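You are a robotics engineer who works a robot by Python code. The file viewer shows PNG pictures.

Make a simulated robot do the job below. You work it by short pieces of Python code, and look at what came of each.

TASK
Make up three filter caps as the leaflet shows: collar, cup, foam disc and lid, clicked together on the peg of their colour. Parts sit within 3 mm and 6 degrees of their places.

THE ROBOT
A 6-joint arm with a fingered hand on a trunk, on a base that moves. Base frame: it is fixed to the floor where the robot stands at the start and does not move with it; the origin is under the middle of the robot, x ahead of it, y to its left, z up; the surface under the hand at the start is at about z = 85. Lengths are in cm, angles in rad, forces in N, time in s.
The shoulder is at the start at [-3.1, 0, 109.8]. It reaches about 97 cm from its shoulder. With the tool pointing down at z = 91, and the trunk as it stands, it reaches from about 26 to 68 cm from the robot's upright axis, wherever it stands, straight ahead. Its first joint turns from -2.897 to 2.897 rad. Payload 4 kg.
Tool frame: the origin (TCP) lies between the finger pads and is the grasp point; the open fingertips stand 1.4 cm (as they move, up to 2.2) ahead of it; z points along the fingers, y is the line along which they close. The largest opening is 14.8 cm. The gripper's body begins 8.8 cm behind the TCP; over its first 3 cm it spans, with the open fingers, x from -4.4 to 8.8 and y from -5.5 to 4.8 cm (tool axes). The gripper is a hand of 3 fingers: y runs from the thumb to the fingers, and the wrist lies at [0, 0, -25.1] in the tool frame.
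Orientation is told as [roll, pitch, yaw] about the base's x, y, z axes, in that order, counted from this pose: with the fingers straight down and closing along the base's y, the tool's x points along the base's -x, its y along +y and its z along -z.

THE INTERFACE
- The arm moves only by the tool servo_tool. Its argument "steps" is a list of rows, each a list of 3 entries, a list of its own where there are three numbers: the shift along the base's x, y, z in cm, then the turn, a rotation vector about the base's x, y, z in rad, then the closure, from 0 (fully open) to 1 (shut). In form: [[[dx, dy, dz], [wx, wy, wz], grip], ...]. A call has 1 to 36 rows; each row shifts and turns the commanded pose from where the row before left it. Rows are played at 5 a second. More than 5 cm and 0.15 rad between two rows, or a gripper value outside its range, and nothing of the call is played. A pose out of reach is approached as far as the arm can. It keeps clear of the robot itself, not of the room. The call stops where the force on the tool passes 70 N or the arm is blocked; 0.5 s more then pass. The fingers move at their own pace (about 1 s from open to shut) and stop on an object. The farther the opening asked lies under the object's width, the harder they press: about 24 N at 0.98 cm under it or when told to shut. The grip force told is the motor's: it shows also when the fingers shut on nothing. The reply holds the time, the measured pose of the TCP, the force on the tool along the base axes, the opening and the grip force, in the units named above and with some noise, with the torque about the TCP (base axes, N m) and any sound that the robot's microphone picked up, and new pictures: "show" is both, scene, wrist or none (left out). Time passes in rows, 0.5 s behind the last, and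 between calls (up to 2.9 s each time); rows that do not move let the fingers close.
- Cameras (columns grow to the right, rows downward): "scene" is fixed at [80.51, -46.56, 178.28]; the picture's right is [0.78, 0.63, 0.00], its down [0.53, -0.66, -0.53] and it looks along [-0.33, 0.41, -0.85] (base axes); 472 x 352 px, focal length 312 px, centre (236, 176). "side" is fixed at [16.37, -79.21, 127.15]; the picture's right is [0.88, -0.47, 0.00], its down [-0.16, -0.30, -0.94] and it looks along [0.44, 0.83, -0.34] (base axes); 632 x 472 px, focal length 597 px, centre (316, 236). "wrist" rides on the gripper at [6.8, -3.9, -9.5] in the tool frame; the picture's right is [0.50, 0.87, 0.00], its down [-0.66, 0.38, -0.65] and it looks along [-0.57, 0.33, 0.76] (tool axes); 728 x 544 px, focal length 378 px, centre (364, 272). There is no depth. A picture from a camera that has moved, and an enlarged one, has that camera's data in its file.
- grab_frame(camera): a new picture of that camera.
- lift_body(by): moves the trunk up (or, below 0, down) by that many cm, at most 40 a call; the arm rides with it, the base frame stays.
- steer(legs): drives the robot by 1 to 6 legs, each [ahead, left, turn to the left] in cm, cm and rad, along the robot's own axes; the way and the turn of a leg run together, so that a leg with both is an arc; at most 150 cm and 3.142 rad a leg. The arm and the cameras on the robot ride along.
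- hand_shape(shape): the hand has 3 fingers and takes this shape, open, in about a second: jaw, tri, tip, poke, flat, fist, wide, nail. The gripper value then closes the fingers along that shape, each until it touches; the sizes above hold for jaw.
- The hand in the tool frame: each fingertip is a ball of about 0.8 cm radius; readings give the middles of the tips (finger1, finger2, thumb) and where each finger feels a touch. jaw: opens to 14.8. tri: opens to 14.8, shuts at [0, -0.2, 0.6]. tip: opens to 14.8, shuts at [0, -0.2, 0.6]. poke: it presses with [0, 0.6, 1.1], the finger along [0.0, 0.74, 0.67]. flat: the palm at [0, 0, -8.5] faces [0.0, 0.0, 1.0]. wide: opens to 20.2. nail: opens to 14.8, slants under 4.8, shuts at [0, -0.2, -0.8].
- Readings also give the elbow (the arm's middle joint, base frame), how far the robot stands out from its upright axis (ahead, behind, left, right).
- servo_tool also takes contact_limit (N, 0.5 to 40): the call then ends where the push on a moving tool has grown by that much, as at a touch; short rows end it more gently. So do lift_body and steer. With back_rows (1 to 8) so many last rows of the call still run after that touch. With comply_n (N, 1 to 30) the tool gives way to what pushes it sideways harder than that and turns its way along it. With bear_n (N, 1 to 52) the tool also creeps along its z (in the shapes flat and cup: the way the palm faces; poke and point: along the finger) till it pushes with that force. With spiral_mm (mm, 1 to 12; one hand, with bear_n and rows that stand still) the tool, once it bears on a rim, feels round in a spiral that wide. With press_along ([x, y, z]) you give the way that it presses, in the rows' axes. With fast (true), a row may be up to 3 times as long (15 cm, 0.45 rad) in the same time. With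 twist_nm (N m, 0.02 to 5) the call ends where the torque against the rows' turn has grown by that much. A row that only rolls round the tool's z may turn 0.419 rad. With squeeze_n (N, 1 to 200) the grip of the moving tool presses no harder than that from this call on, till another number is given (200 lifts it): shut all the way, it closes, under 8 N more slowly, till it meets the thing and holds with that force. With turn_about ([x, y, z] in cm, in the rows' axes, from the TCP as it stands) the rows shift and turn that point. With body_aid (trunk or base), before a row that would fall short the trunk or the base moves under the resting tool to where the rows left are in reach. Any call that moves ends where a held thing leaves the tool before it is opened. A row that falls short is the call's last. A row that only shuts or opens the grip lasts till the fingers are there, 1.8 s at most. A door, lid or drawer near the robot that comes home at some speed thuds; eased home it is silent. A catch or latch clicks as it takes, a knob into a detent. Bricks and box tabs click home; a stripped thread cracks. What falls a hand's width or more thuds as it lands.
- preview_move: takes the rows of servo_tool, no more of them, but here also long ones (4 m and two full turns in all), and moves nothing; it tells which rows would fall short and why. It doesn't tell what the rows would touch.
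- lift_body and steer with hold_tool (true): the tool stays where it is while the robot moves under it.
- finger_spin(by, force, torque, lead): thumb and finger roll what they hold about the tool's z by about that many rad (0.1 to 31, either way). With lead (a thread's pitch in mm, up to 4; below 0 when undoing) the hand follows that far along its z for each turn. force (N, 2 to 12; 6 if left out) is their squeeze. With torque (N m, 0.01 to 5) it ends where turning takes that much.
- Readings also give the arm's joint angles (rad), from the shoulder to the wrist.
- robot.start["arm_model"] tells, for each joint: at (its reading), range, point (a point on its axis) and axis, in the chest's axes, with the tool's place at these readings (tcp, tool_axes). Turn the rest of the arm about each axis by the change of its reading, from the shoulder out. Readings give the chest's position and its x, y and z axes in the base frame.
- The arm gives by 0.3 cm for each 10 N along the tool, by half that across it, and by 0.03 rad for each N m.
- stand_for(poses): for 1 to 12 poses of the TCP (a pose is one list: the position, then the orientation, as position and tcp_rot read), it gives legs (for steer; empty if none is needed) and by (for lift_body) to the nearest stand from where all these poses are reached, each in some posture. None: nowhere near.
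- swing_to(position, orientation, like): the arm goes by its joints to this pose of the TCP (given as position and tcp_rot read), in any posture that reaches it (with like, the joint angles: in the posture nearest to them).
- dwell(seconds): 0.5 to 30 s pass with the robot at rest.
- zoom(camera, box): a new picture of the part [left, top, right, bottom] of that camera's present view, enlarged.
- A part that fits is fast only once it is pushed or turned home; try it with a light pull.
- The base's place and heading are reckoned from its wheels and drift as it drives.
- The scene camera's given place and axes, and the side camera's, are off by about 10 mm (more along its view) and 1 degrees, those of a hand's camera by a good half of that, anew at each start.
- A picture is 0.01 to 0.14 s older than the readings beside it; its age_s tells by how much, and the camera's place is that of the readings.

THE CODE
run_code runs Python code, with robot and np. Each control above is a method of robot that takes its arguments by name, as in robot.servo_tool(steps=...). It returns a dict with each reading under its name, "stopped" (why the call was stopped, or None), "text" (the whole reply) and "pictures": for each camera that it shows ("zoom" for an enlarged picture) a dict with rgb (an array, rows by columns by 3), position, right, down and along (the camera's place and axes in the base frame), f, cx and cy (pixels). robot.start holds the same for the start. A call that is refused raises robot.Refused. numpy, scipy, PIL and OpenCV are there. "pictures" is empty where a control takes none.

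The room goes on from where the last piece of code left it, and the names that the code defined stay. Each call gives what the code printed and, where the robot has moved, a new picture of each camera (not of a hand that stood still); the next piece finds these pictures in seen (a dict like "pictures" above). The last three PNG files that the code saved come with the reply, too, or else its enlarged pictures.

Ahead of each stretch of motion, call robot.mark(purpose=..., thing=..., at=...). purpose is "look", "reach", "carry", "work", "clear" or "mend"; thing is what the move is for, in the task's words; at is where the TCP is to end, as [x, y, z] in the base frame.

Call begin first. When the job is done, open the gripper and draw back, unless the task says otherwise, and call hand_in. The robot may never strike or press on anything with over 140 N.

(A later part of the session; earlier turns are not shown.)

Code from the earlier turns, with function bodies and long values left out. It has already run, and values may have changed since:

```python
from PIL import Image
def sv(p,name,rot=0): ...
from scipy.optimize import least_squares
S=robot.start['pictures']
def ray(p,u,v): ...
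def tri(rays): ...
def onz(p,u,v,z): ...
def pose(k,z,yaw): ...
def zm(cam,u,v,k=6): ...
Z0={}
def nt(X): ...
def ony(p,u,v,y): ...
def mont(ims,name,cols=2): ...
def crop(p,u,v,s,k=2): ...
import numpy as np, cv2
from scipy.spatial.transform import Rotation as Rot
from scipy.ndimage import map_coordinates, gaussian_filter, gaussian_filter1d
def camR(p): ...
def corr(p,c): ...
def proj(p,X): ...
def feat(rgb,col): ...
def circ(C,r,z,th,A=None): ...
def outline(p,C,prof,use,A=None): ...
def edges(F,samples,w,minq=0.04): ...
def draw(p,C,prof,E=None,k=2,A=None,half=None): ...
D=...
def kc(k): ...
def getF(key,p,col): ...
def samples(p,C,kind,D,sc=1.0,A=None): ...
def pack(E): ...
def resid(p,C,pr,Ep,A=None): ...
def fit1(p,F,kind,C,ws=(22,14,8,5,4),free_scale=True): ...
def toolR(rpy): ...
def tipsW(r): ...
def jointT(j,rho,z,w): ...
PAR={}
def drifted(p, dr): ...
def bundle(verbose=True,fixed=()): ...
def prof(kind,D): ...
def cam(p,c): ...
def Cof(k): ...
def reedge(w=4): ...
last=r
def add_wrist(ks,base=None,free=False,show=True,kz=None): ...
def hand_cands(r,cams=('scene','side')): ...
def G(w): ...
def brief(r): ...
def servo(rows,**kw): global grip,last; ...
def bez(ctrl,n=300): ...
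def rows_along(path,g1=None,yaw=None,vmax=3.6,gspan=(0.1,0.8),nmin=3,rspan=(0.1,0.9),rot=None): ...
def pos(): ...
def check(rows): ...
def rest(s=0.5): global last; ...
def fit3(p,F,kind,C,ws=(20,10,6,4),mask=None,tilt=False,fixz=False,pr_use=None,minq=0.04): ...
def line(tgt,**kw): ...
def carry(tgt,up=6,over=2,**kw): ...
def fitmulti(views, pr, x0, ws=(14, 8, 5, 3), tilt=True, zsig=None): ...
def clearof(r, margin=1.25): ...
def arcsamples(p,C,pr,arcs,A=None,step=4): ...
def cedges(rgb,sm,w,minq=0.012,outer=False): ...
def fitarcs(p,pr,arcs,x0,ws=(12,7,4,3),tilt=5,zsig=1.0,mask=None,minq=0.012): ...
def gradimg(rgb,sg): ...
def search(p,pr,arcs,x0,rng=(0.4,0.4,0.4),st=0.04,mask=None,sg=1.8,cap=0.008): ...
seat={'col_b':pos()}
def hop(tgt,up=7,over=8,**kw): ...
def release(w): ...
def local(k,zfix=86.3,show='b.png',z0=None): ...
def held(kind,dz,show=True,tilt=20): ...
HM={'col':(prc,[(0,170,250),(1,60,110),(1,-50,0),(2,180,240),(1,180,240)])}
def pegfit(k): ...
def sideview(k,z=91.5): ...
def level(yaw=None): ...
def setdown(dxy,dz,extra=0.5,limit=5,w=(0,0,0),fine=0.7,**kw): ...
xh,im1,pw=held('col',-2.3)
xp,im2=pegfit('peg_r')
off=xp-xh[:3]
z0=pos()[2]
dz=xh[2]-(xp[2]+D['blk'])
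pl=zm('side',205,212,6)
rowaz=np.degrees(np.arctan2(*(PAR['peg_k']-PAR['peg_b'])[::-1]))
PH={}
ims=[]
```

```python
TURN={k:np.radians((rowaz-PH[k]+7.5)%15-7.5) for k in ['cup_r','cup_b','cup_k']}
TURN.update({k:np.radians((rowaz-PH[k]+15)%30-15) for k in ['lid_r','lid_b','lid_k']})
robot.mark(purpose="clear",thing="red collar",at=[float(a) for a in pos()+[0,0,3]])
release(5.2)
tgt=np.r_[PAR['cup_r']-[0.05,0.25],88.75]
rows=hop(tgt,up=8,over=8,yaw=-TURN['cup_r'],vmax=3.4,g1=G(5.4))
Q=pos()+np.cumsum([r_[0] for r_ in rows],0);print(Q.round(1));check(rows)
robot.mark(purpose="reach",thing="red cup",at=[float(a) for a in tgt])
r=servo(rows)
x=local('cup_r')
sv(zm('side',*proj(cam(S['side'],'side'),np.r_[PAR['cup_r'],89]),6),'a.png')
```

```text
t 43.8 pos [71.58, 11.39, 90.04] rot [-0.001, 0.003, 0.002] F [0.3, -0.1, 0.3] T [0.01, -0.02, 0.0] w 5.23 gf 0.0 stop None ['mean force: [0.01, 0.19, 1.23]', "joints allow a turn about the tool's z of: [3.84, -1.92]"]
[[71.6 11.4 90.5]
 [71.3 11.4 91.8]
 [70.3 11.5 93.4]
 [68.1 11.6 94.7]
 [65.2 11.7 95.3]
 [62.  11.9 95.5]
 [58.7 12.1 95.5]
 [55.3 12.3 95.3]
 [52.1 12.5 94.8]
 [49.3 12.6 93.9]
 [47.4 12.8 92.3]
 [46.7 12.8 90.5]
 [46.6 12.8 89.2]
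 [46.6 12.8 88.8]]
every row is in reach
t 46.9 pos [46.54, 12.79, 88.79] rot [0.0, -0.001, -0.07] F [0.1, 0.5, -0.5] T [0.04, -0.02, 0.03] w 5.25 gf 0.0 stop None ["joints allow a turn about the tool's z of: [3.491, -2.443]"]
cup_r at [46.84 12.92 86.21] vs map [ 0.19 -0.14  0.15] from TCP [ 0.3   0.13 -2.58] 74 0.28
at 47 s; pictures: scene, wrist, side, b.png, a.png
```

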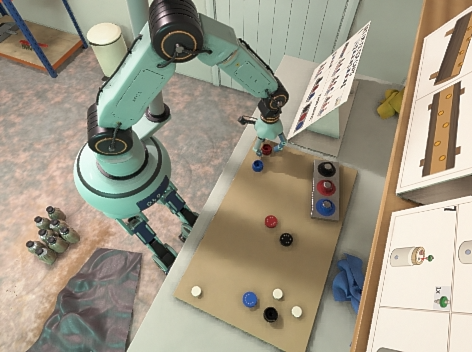

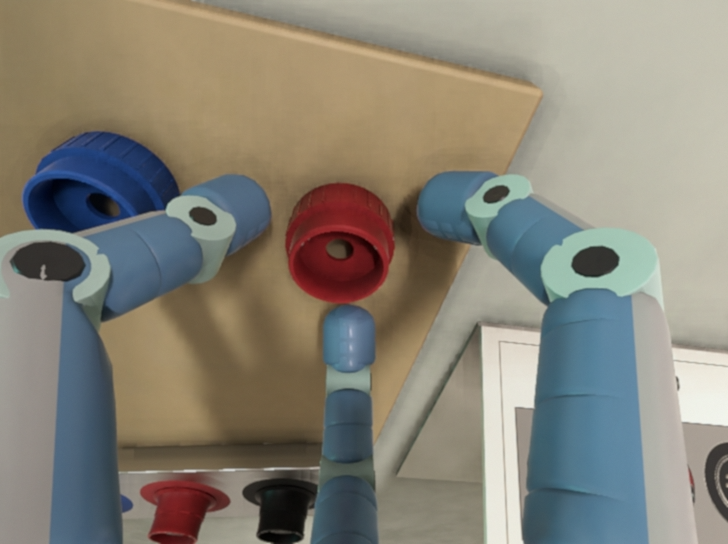

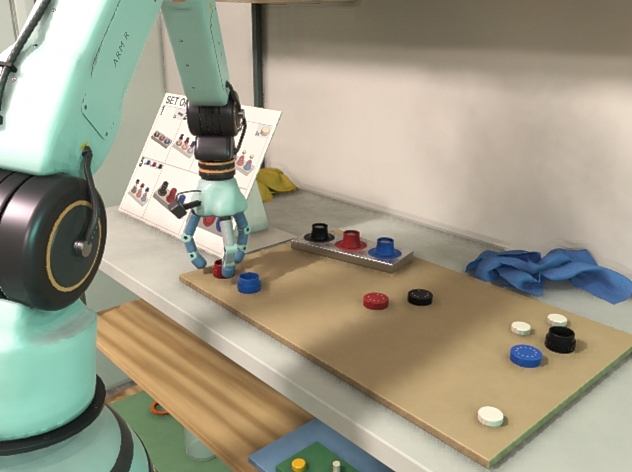

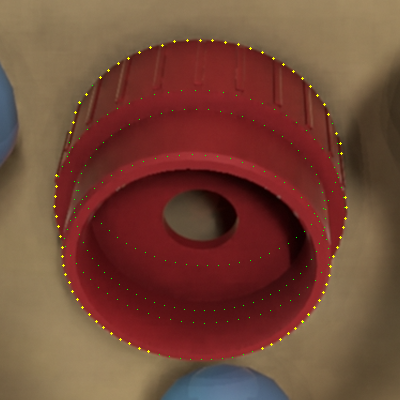

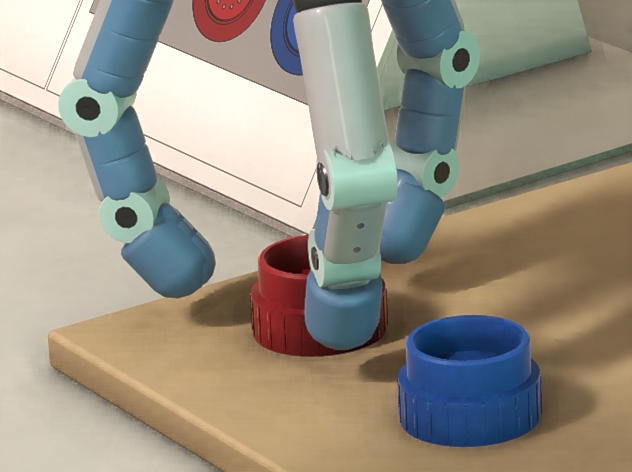

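```python
d=x-pos()-[0,0.27,-2.28]
r=servo([(d,[0,0,0],G(4.6)),([0,0,0],[0,0,0],1.0)],squeeze_n=13);print(r['fingertips'])
HM['cup']=([(1.93,0.0),(1.93,1.3),(1.68,2.32),(1.42,2.37)],[(0,180,240),(1,180,240),(2,55,110),(2,-50,5),(3,175,245),(2,180,240)])
xh,im1,pw=held('cup',-2.25)
mont([im1,zm('side',*proj(cam(S['side'],'side'),np.r_[PAR['cup_r'],89]),6)['rgb'],pw['rgb']],'a.png')
```

```text
t 48.4 pos [46.78, 12.71, 88.53] rot [0.0, -0.003, -0.07] F [-0.4, 0.4, 1.1] T [0.0, 0.06, 0.02] w 3.3 gf 5.4 stop None ['touch: [[1.61, 0.91, 0.91], [-1.64, 0.88, 0.92], [-0.03, -1.88, 0.9]]', "joints allow a turn about the tool's z of: [3.491, -2.443]"]
[[1.97, 1.14, 0.46], [-1.95, 1.17, 0.44], [0.0, -2.32, 0.51]]
held [46.85 12.89 86.08] tilt [ 0.005 -0.007] from TCP [ 0.07  0.18 -2.45] n 70 res 0.43 score 0.92
at 48 s; pictures: scene, wrist, side, a.png
```

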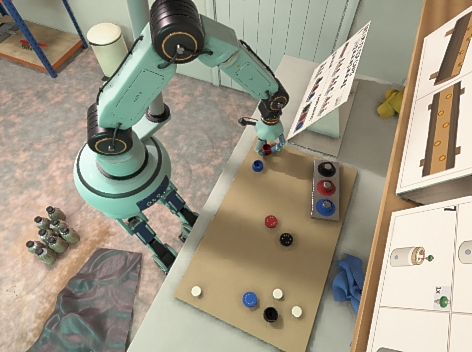

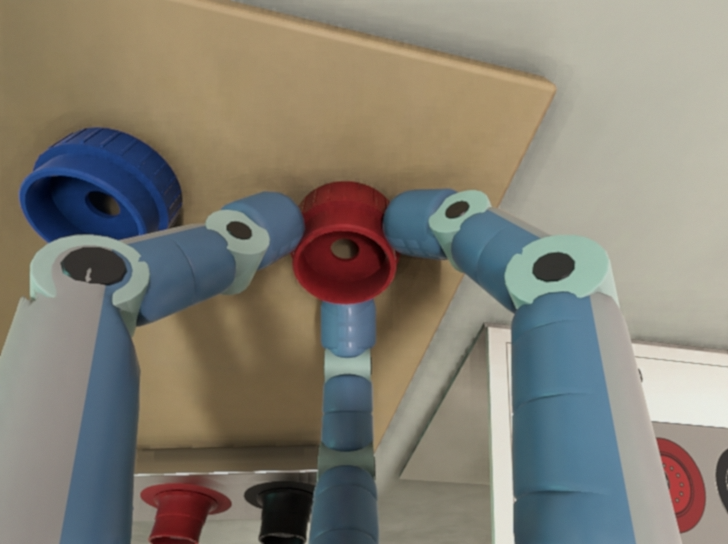

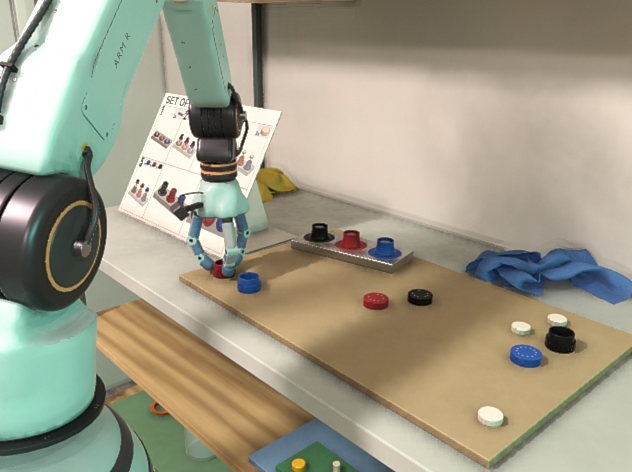

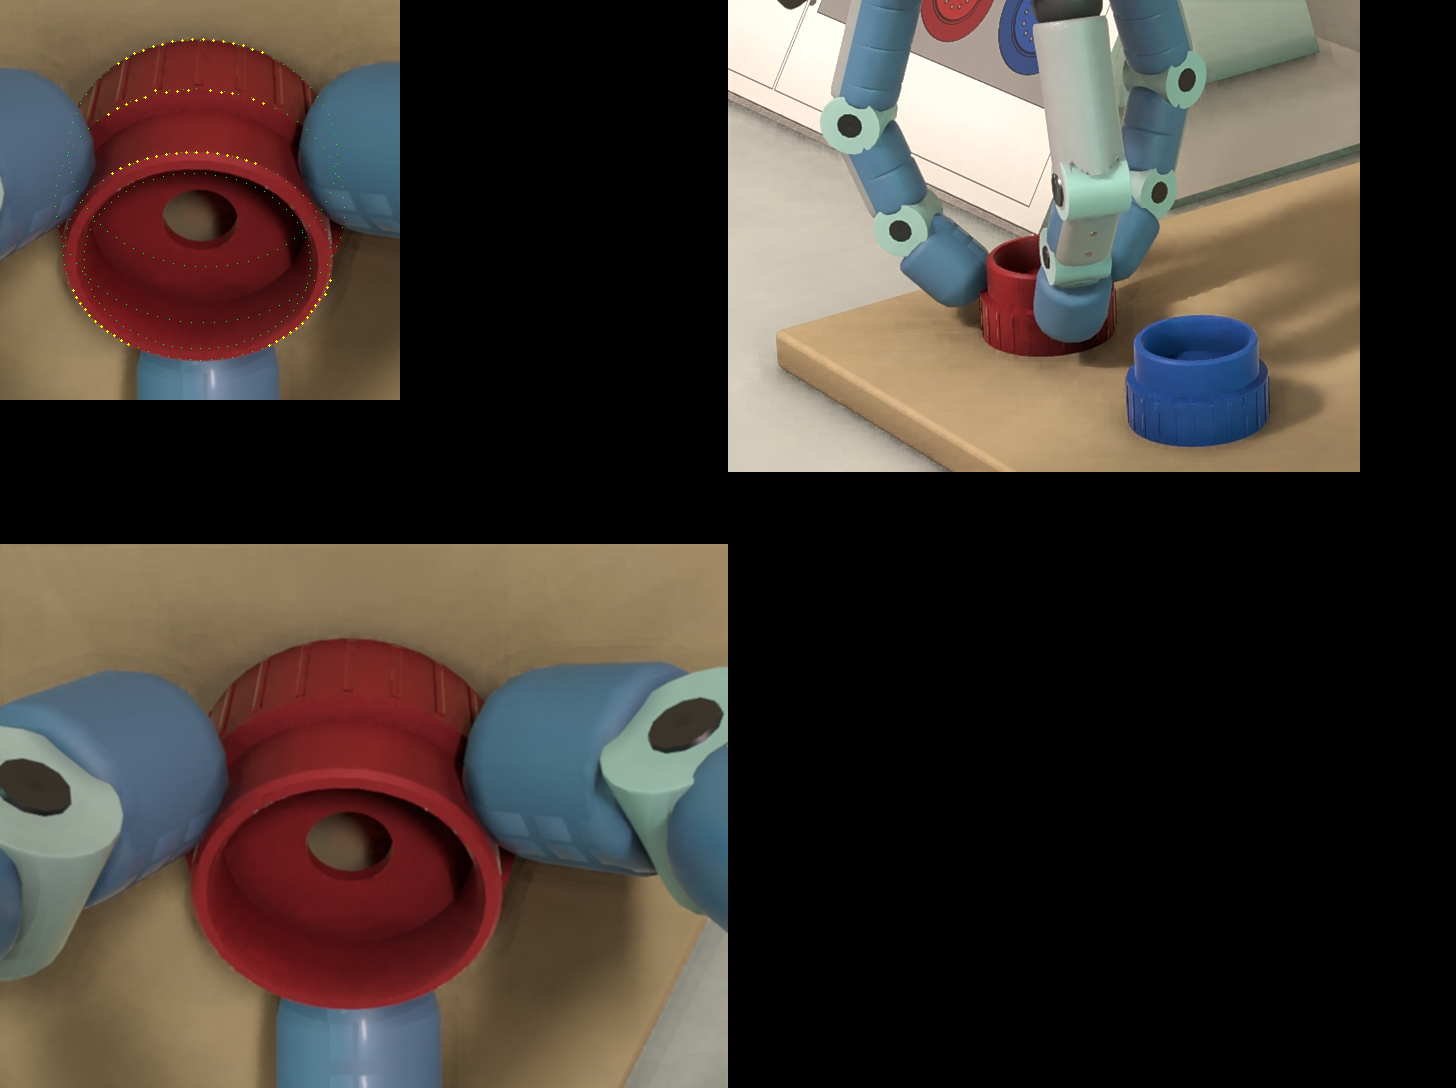

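```python
rest(1.0)
```

```text
t 49.4 pos [46.78, 12.69, 88.53] rot [0.0, -0.003, -0.07] F [-0.1, -0.8, 2.7] T [-0.02, -0.02, 0.01] w 3.3 gf 5.1 stop None ['mean force: [-0.06, -0.43, 1.98]', 'touch: [[1.62, 0.87, 0.86], [-1.67, 0.92, 0.94], [0.04, -1.83, 0.87]]']
[[1.97, 1.14, 0.46], [-1.95, 1.17, 0.44], [0.0, -2.32, 0.51]]
at 49 s; pictures: scene, wrist, side
```

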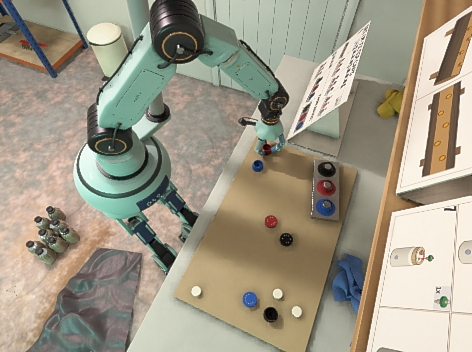

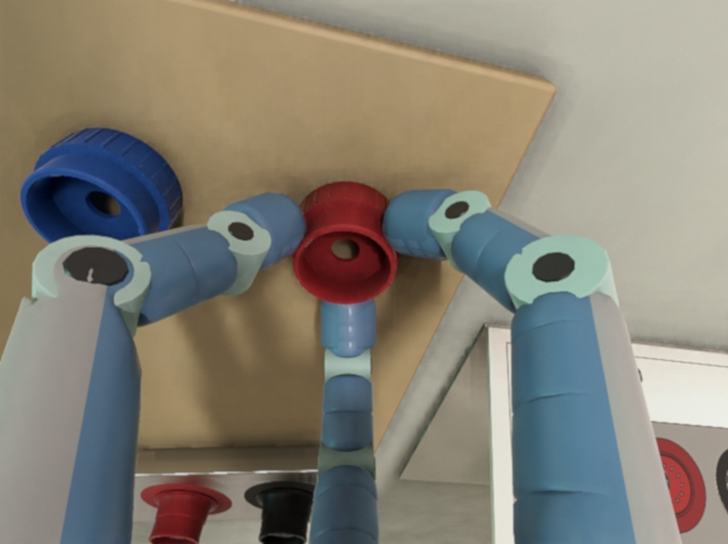

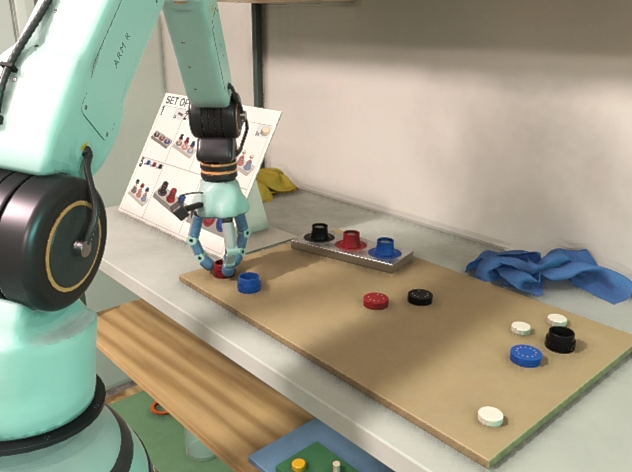

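```python
tgt=np.r_[PAR['peg_r']-[0.1,0.35],94.0]
robot.mark(purpose="carry",thing="red cup",at=[float(tgt[0]),float(tgt[1]),91.8])
r=servo([([0,0,0.15],[0,0,0],1.0),([0,0,0.3],[0,0,0],1.0),([0,0,0.55],[0,0,0],1.0)]);print(r['fingertips'])
xh,im1,pw=held('cup',-2.5)
mont([im1,zm('side',*proj(cam(S['side'],'side'),np.r_[PAR['cup_r'],89]),6)['rgb']],'a.png')
```

```text
t 50.3 pos [46.83, 12.63, 89.6] rot [0.0, -0.003, -0.068] F [0.2, 0.2, -0.3] T [0.02, -0.01, 0.01] w 3.22 gf 4.9 stop None ['touch: [[1.51, 0.86, 0.78], [-1.47, 0.86, 0.82], [-0.01, -1.74, 0.77]]', "joints allow a turn about the tool's z of: [3.491, -2.443]"]
[[1.89, 1.17, 0.45], [-1.87, 1.04, 0.48], [-0.06, -2.27, 0.55]]
held [46.8  12.84 86.92] tilt [-0.006 -0.016] from TCP [-0.03  0.21 -2.68] n 72 res 0.58 score 0.95
at 50 s; pictures: scene, wrist, side, a.png
```

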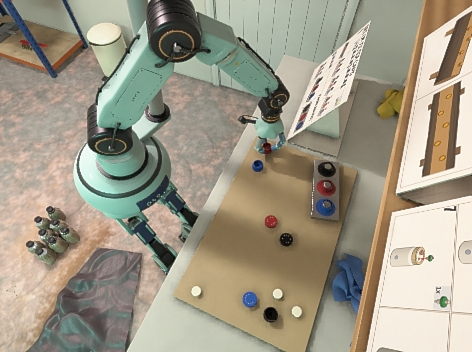

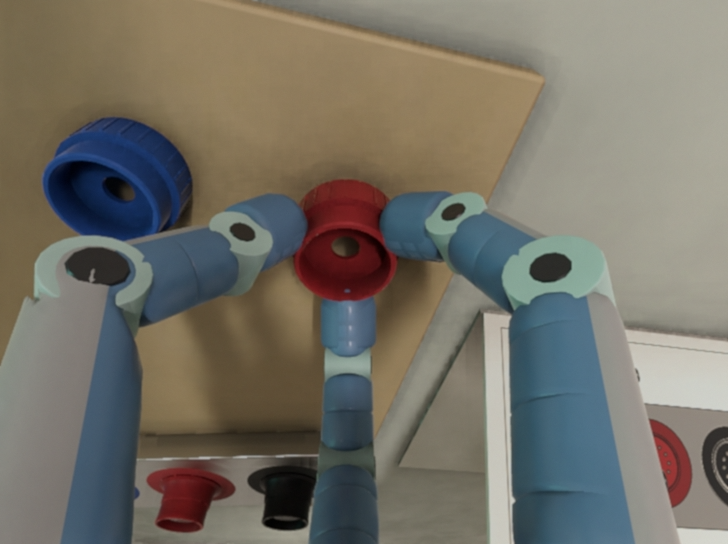

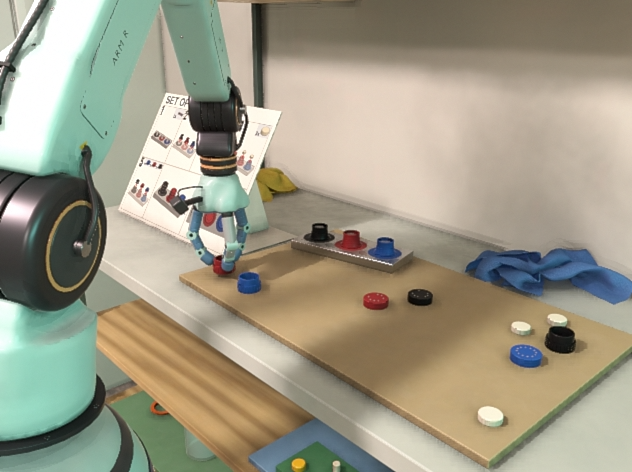

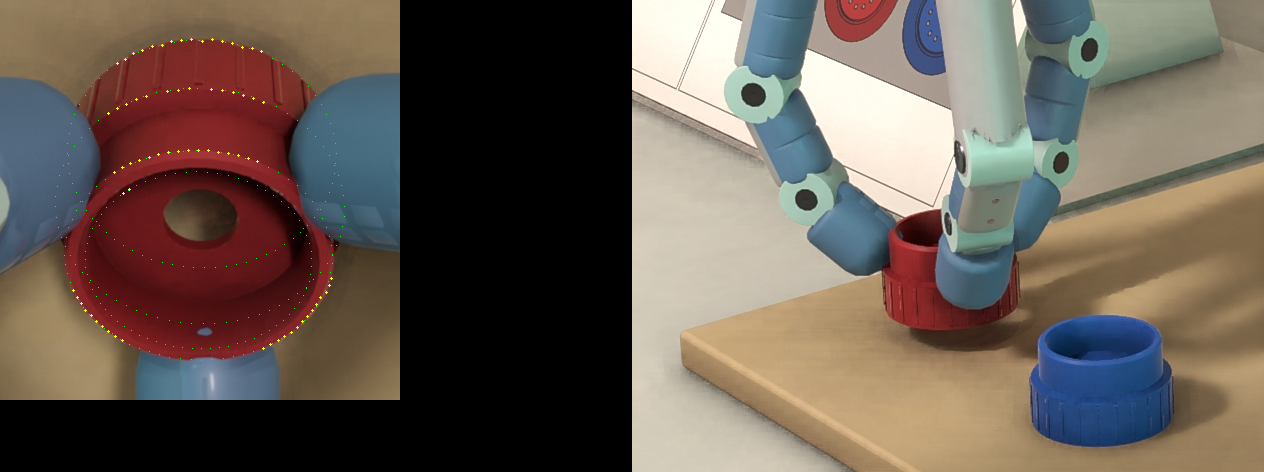

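```python
HM['cup']=([(1.93,0.0),(1.93,1.3),(1.68,2.32),(1.46,2.37)],[(0,180,240),(1,180,240),(2,55,110),(2,-50,5),(3,175,245),(2,180,240)])
xh,im1,pw=held('cup',-2.6)
rest(1.5)
xh,im2,pw=held('cup',-2.6)
mont([im1,im2],'a.png')
```

```text
held [46.8  12.84 86.91] tilt [-0.004 -0.018] from TCP [-0.03  0.21 -2.69] n 90 res 0.67 score 0.96
t 51.8 pos [46.83, 12.63, 89.56] rot [0.0, -0.003, -0.07] F [-0.5, 0.5, -0.2] T [-0.02, -0.01, -0.01] w 3.22 gf 5.0 stop None ['mean force: [0.12, 0.18, 0.11]', 'touch: [[1.51, 0.92, 0.79], [-1.54, 0.87, 0.82], [0.02, -1.71, 0.81]]']
[[1.89, 1.17, 0.45], [-1.87, 1.04, 0.48], [-0.06, -2.27, 0.55]]
held [46.79 12.84 86.88] tilt [-0.004 -0.017] from TCP [-0.04  0.21 -2.68] n 90 res 0.64 score 0.96
at 52 s; pictures: scene, wrist, side, a.png
```

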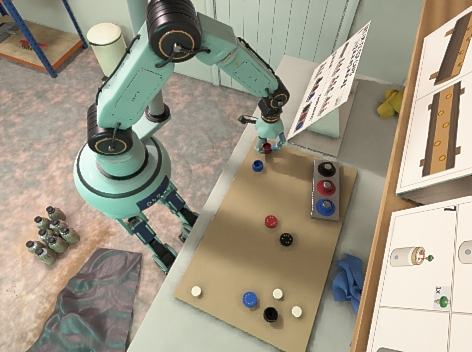

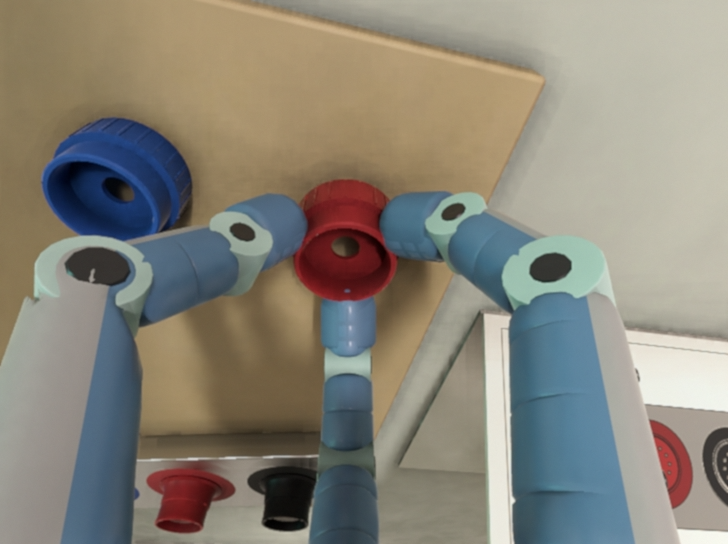

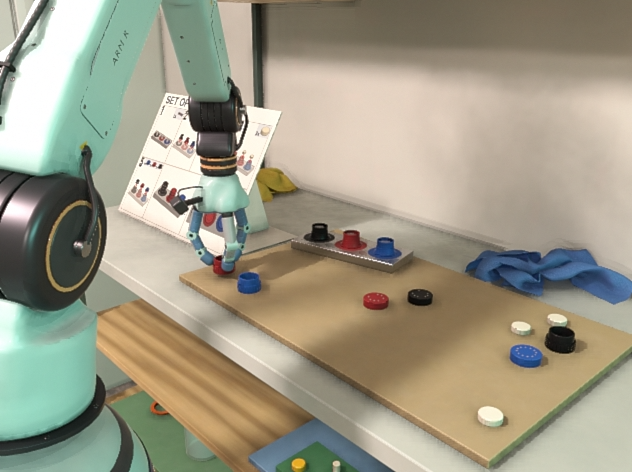

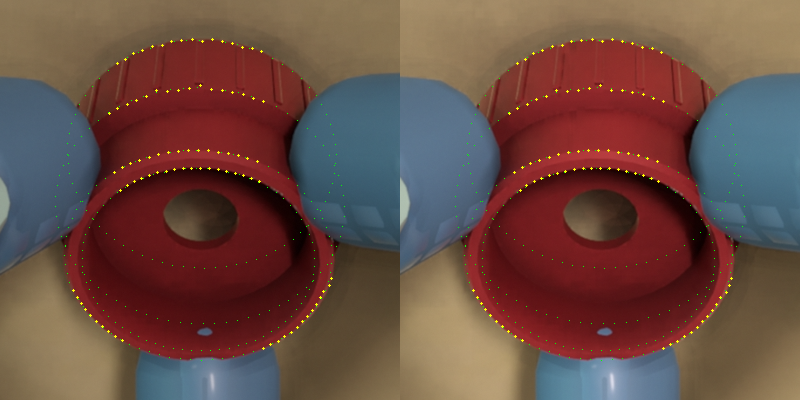

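```python
p0=pos()
rows=rows_along(bez([p0,p0+[0,0,6],tgt+[-2,0,2],tgt]),yaw=0,vmax=3.2);check(rows)
r=servo(rows);rest()
def shifted(p,d):
    q=dict(p);q['position']=p['position']+d;return q
SM={'cup':(prof('cup',D)[0],[0,1,3]),'lid':(prof('lid',D)[0],[0,1]),'f':(prof('f',D)[0],[0,1]),'col':(prof('col',D)[0],[0,1,5])}
def align(kind,col,pk,dz,tilt=30):
    # wrist and side, each anchored on the peg's coloured disc; gives the held part's place relative to the peg
    xh,im1,pw=held(kind,dz);xp,im2=pegfit(pk)
    Cm=Cof(pk);dw=Cm-xp
    pwa=shifted(pw,dw)
    ps=cam(sideview(pk,90.8),'side');Fp=feat(ps['rgb'],kc(pk)[1]);mks=clearof(last,1.2)(shifted(ps,-dw))
    xs,E,m,A=fit3(ps,Fp,'peg',Cm,ws=(6,4,3),fixz=True,mask=lambda e:150<np.degrees(e[1])<330)
    psa=shifted(ps,Cm-xs[:3]);print('side anchor',(Cm-xs[:3]).round(2))
    pr,arcs=HM[kind];prs,use=SM[kind];mkw=clearof(last,1.05)(pw);Fs=feat(ps['rgb'],col)
    x=np.r_[xh[:3]+dw,0,0];Af=lambda x:Rot.from_rotvec([x[3],x[4],0]).as_matrix()
    Ew=cedges(pw['rgb'],[e for e in arcsamples(pw,xh[:3],pr,arcs,Af(xh)) if mkw(e)],3,0.005);Epw=pack(Ew)
    for w in (8,5,3,3):
        Es=edges(Fs,[e for e in outline(psa,x[:3],prs,use,Af(x)) if mks(e)],w,0.03);Eps=pack(Es)
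        s=least_squares(lambda y:np.r_[resid(pwa,y[:3],pr,Epw,Af(y))/3,resid(psa,y[:3],prs,Eps,Af(y))/0.6,y[3:]*tilt],x,loss='soft_l1',x_scale=[1,1,1,.3,.3]);x=s.x
    off=(Cm-x[:3])[:2];h=x[2]-Cm[2]-D['blk']
    print('wrist only: offset',(xp-xh[:3])[:2].round(2),'height over block',round(xh[2]-xp[2]-D['blk'],2))
    print('joint: offset',off.round(2),'height over block',round(h,2),'tilt',x[3:].round(3),'side edges',len(Es))
    mont([im1,im2,draw(pwa,x[:3],pr,Ew,A=Af(x)),draw(psa,x[:3],prs,Es,A=Af(x),half=110)],'a.png',4)
    sv(ps,'b.png')
    return off,h,x[3:]
off,h,tl=align('cup','r','peg_r',-2.65)
```

```text
every row is in reach
t 54.9 pos [71.44, 11.46, 93.84] rot [-0.003, -0.004, 0.001] F [0.1, 0.7, 0.8] T [-0.01, -0.02, 0.03] w 2.96 gf 12.9 stop None ['touch: [[1.4, 0.8, 0.98], [-1.48, 0.97, 0.91], [-0.03, -1.58, 0.59]]', "joints allow a turn about the tool's z of: [3.84, -1.92]"]
t 55.4 pos [71.46, 11.46, 93.81] rot [-0.003, -0.004, 0.001] F [0.5, -0.1, -0.4] T [-0.02, -0.02, -0.03] w 2.99 gf 13.0 stop None ['mean force: [0.31, -0.26, -0.03]', 'touch: [[1.58, 0.83, 1.1], [-1.52, 1.07, 0.97], [0.01, -1.6, 0.65]]']
[[1.7, 1.01, 0.42], [-1.83, 0.96, 0.45], [-0.09, -2.05, 0.53]]
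held [71.48 11.61 91.17] tilt [-0.054 -0.021] from TCP [ 0.02  0.15 -2.64] n 82 res 0.64 score 0.87
peg_r [71.4  11.56 86.16] vs map [-0.14 -0.22  0.1 ] 35 0.08
side anchor [0.02 0.01 0.  ]
wrist only: offset [-0.08 -0.05] height over block 3.18
joint: offset [ 0.01 -0.02] height over block 3.33 tilt [-0.047 -0.021] side edges 45
at 55 s; pictures: scene, wrist, side, a.png, b.png
```

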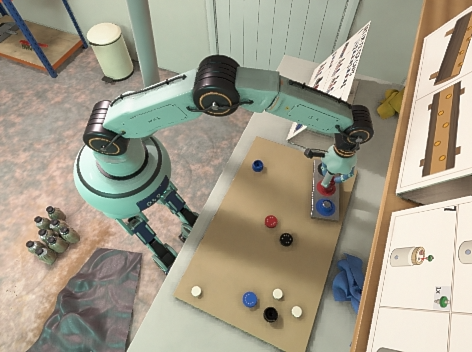

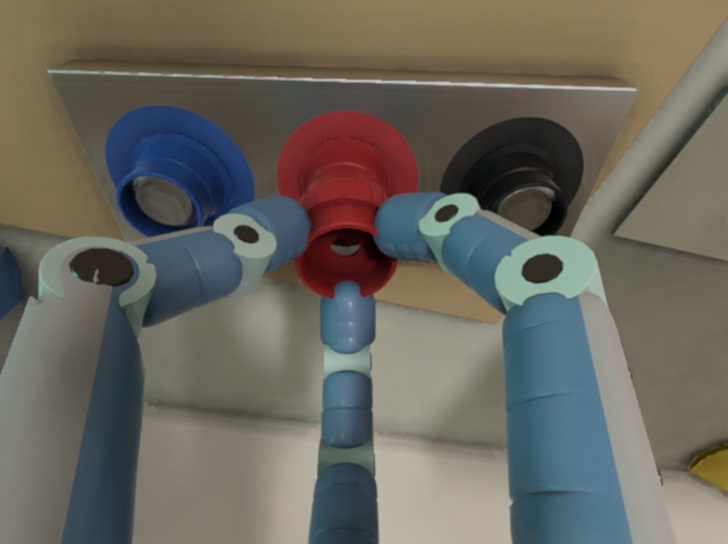

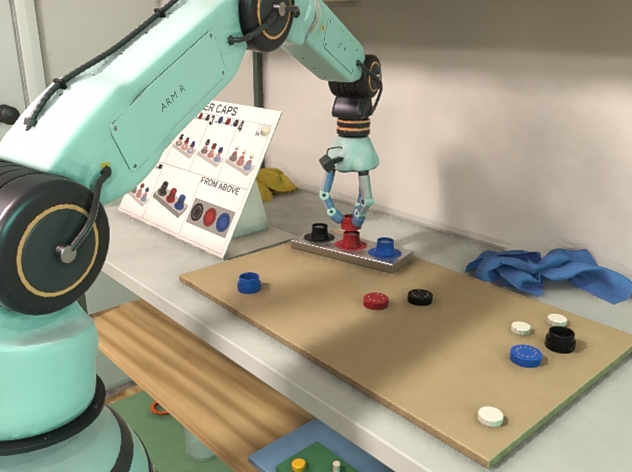

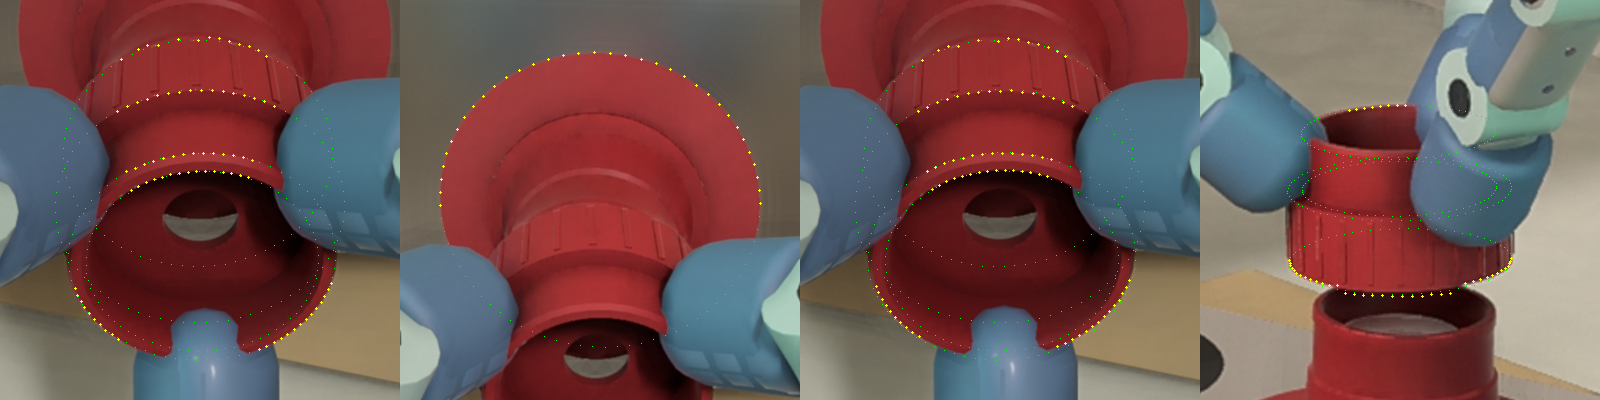

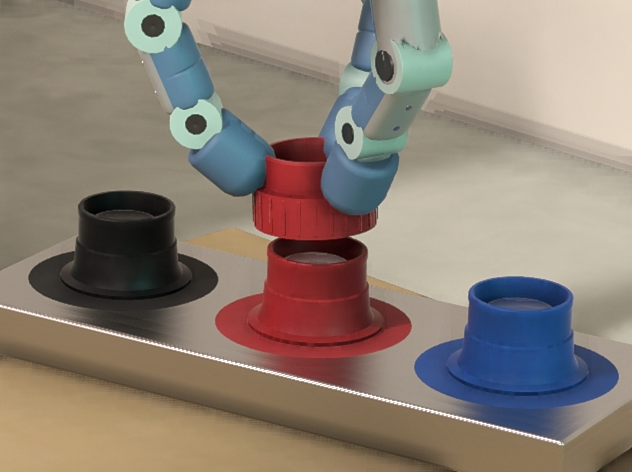

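```python
z0=pos()[2]
r=setdown(off,h-1.42,extra=0.3,limit=6,w=(0.042,0.012,0),fine=1.2,turn_about=[0,0.15,-2.55])
print('went',z0-pos()[2],'expected',h-1.42);print(r['fingertips'])
sv(sideview('peg_r',90.8),'a.png');sv(zm('wrist',350,240,3),'b.png')
```

```text
t 57.7 pos [71.52, 11.51, 91.84] rot [0.039, 0.01, 0.001] F [0.2, -0.2, 4.3] T [0.1, -0.01, 0.0] w 3.03 gf 12.3 stop None ['touch: [[1.62, 0.81, 1.16], [-1.51, 1.1, 1.15], [-0.01, -1.57, 0.63]]', "joints allow a turn about the tool's z of: [4.014, -1.92]", 'heard: snap']
went 1.9699999999999989 expected 1.9148238649403009
[[1.7, 1.01, 0.42], [-1.83, 0.96, 0.45], [-0.09, -2.05, 0.53]]
at 58 s; pictures: scene, wrist, side, a.png, b.png
```

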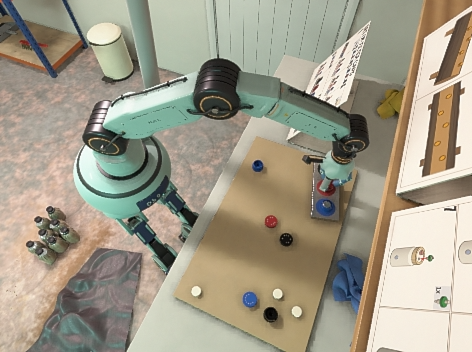

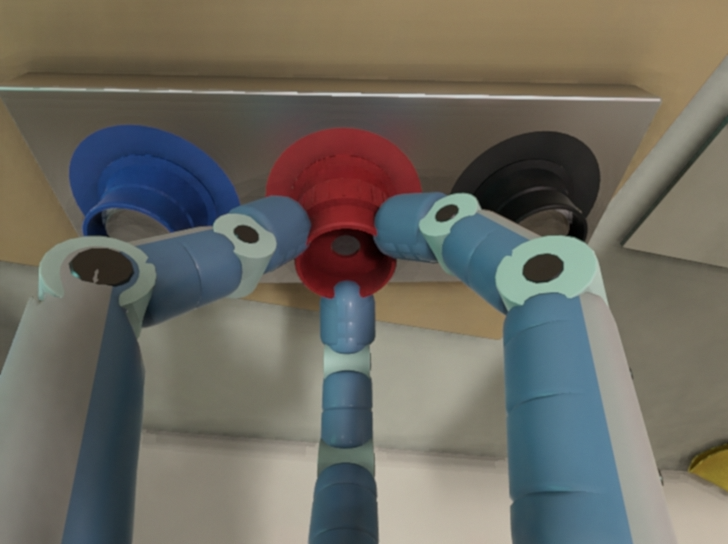

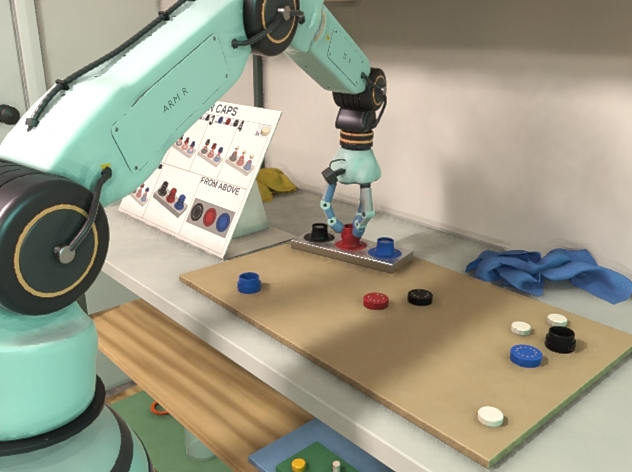

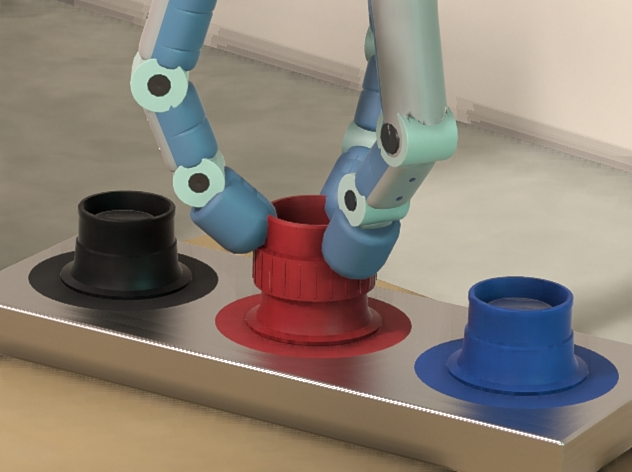

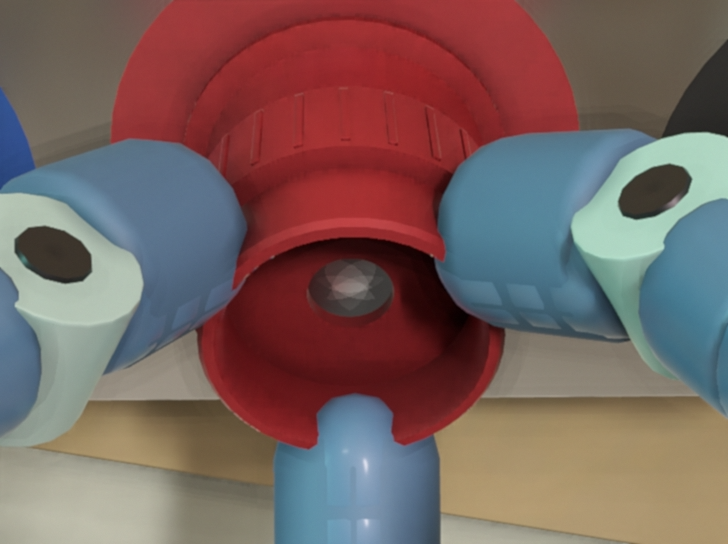

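```python
def stack(pk,kinds,show='a.png',ps=None):
    # heights of the parts over the block, from the side camera
    ps=ps or cam(sideview(pk,90.8),'side');col=kc(pk)[1];F=feat(ps['rgb'],col);Cm=Cof(pk)
    xs,E,m,A=fit3(ps,F,'peg',Cm,ws=(6,4,3),fixz=True,mask=lambda e:150<np.degrees(e[1])<330)
    ps=shifted(ps,Cm-xs[:3]);B=Cm+[0,0,D['blk']]
    az=np.arctan2(*(ps['position']-B)[:2][::-1]);th=az+np.radians(np.arange(-35,5,2.));zz=np.arange(-0.5,5.6,0.01)
    im=crop(ps,*proj(ps,B+[0,0,2.4]),120,3).copy();c=proj(ps,B+[0,0,2.4])
    for r_,z_ in kinds:
        for q in proj(ps,circ(B,r_,z_,az+np.radians(np.arange(-90,91,10.)))):
            q=(q-0.5-(c-120))*3;cv2.circle(im,(int(round(q[0])),int(round(q[1]))),1,(0,255,0),-1)
    return im
robot.mark(purpose="work",thing="red cup",at=[float(a) for a in pos()])
im0=stack('peg_r',[(2.14,0),(1.93,1.42)])
r=servo([([0,0,-0.1],[0,0,0],1.0)]*4,contact_limit=10)
im1=stack('peg_r',[(2.14,0),(1.93,1.42)])
mont([im0,im1],'a.png')
```

```text
t 58.9 pos [71.59, 11.54, 91.83] rot [0.041, 0.006, 0.001] F [0.9, 1.1, 11.3] T [0.17, -0.03, -0.05] w 3.07 gf 12.9 stop None ['touch: [[1.74, 0.71, 1.27], [-1.63, 0.89, 1.21], [-0.01, -1.61, 0.62]]', "joints allow a turn about the tool's z of: [4.014, -1.92]"]
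at 59 s; pictures: scene, wrist, side, a.png
```

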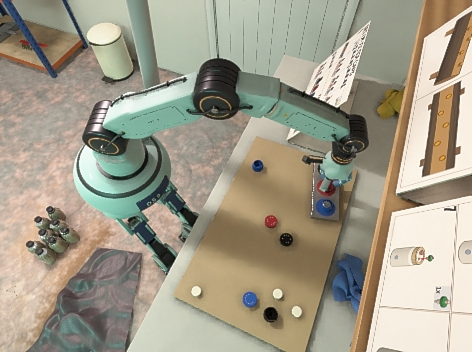

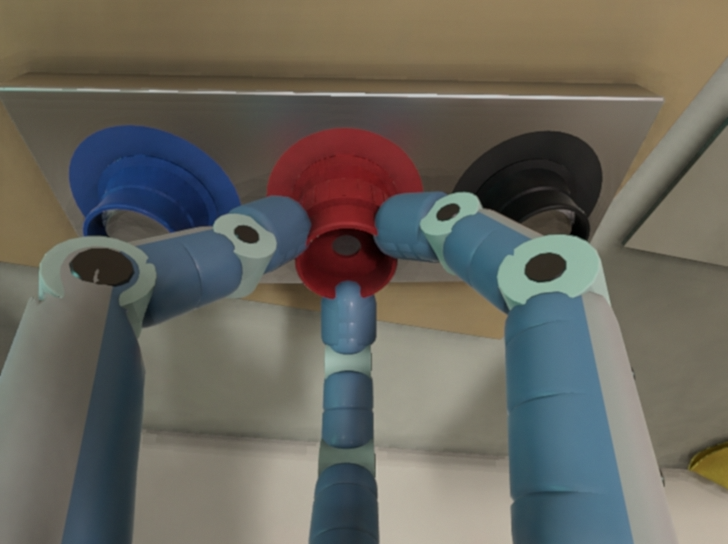

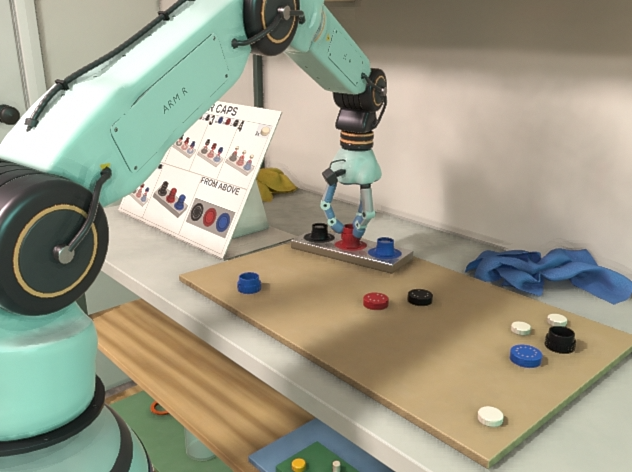

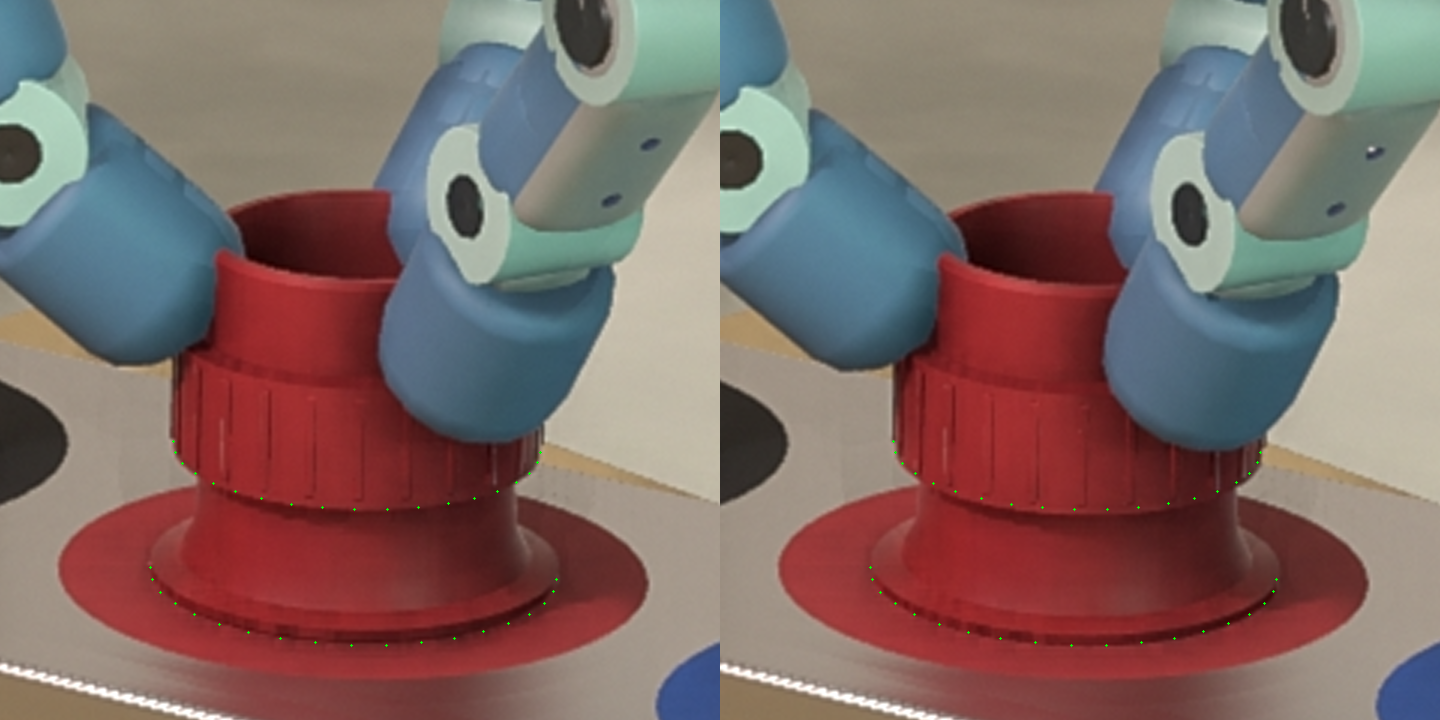

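```python
zs=pos()[2]
r=servo([([0,0,0.3],[0,0,0],1.0)]*3,contact_limit=18)
im2=stack('peg_r',[(2.14,0),(1.93,1.42)]);print(pos()[2]-zs)
mont([im1,im2],'a.png')
```

```text
t 59.9 pos [71.45, 11.42, 92.14] rot [0.037, 0.012, 0.003] F [-0.3, 0.0, -0.4] T [-0.02, 0.02, 0.01] w 3.04 gf 13.5 stop None ['touch: [[1.75, 0.67, 1.28], [-1.71, 0.77, 1.19], [-0.02, -1.6, 0.62]]', "joints allow a turn about the tool's z of: [4.014, -1.92]"]
0.3100000000000023
at 60 s; pictures: scene, wrist, side, a.png
```

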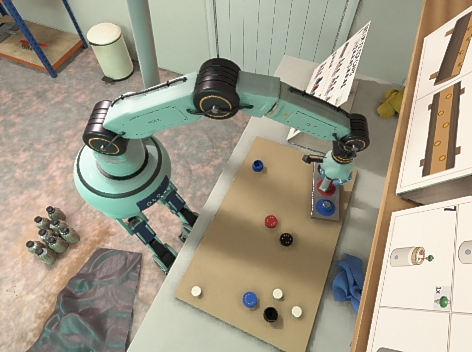

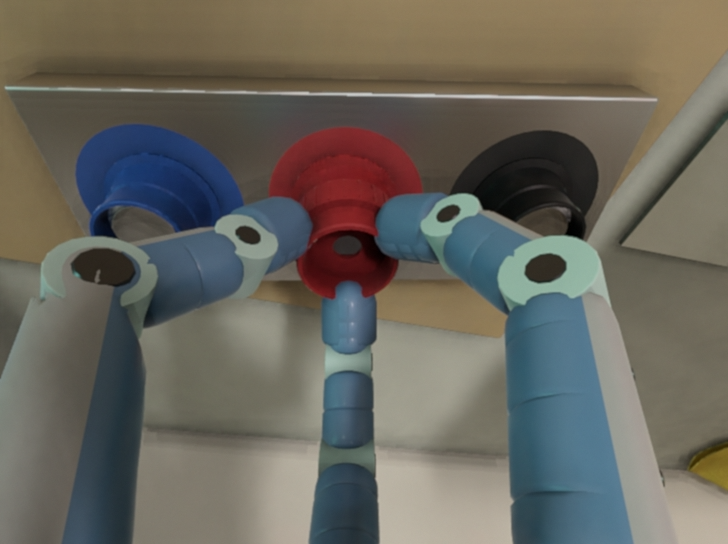

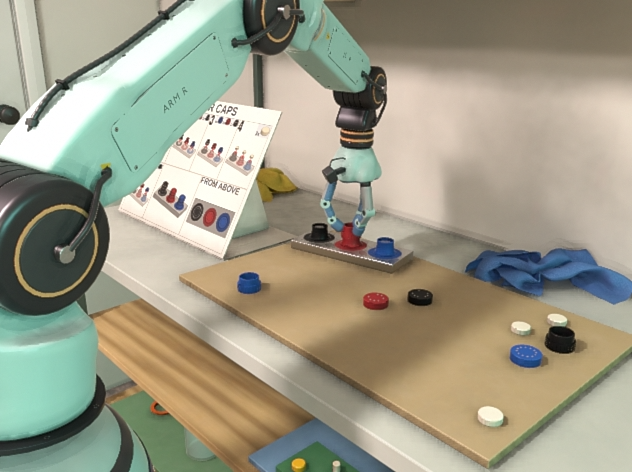

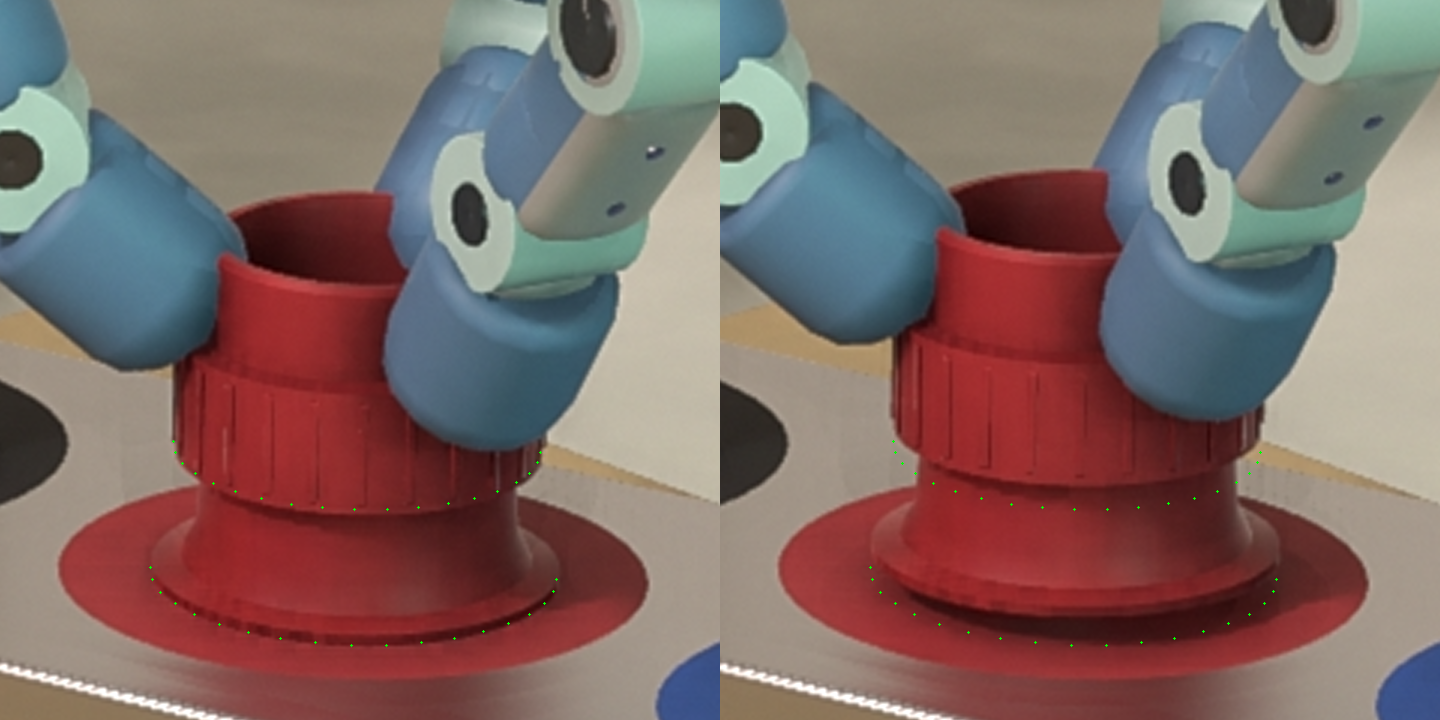

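```python
r=servo([([0,0,-0.2],[0,0,0],1.0)]*2,contact_limit=4)
robot.mark(purpose="clear",thing="red cup",at=[float(a) for a in pos()+[0,0,3]])
release(5.3)
tgt=np.r_[PAR['cup_b']+[0.15,-0.35],88.75]
rows=hop(tgt,up=6,over=8,yaw=-TURN['cup_b'],vmax=3.4,rspan=(0.2,0.8))
Q=pos()+np.cumsum([r_[0] for r_ in rows],0);print(Q.round(1));check(rows)
robot.mark(purpose="reach",thing="blue cup",at=[float(a) for a in tgt])
r=servo(rows)
x=local('cup_b')
Image.fromarray(stack('peg_r',[(2.14,0),(1.93,1.42),(1.68,3.75)])).save('a.png')
```

```text
t 60.8 pos [71.49, 11.44, 91.97] rot [0.037, 0.01, 0.003] F [0.9, 0.7, 0.6] T [0.08, -0.05, -0.02] w 3.04 gf 13.1 stop None ['touch: [[1.64, 0.69, 1.32], [-1.71, 0.82, 1.21], [-0.02, -1.59, 0.65]]', "joints allow a turn about the tool's z of: [4.014, -1.92]"]
t 61.8 pos [71.56, 11.39, 91.75] rot [0.036, 0.013, 0.002] F [-0.3, -0.6, 0.0] T [0.01, 0.0, 0.0] w 5.21 gf 0.0 stop None ['mean force: [0.12, -0.14, 0.94]', "joints allow a turn about the tool's z of: [4.014, -1.92]"]
[[71.5 11.4 92.2]
 [71.2 11.3 93.3]
 [69.9 10.9 94.6]
 [67.7 10.3 95.4]
 [65.1  9.6 95.7]
 [62.2  8.8 95.8]
 [59.1  8.  95.7]
 [56.1  7.2 95.4]
 [53.2  6.4 94.8]
 [50.7  5.7 93.8]
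 [49.1  5.2 92.2]
 [48.5  5.1 90.4]
 [48.5  5.1 89.2]
 [48.5  5.1 88.8]]
every row is in reach
t 65.1 pos [48.38, 5.01, 88.78] rot [0.005, 0.0, 0.093] F [-0.3, 0.1, -0.5] T [0.02, -0.03, 0.0] w 5.16 gf 0.1 stop None ["joints allow a turn about the tool's z of: [3.665, -2.094]"]
cup_b at [48.26  5.4  86.19] vs map [-0.06 -0.04  0.14] from TCP [-0.12  0.39 -2.59] 81 0.46
at 65 s; pictures: scene, wrist, side, b.png, a.png
```

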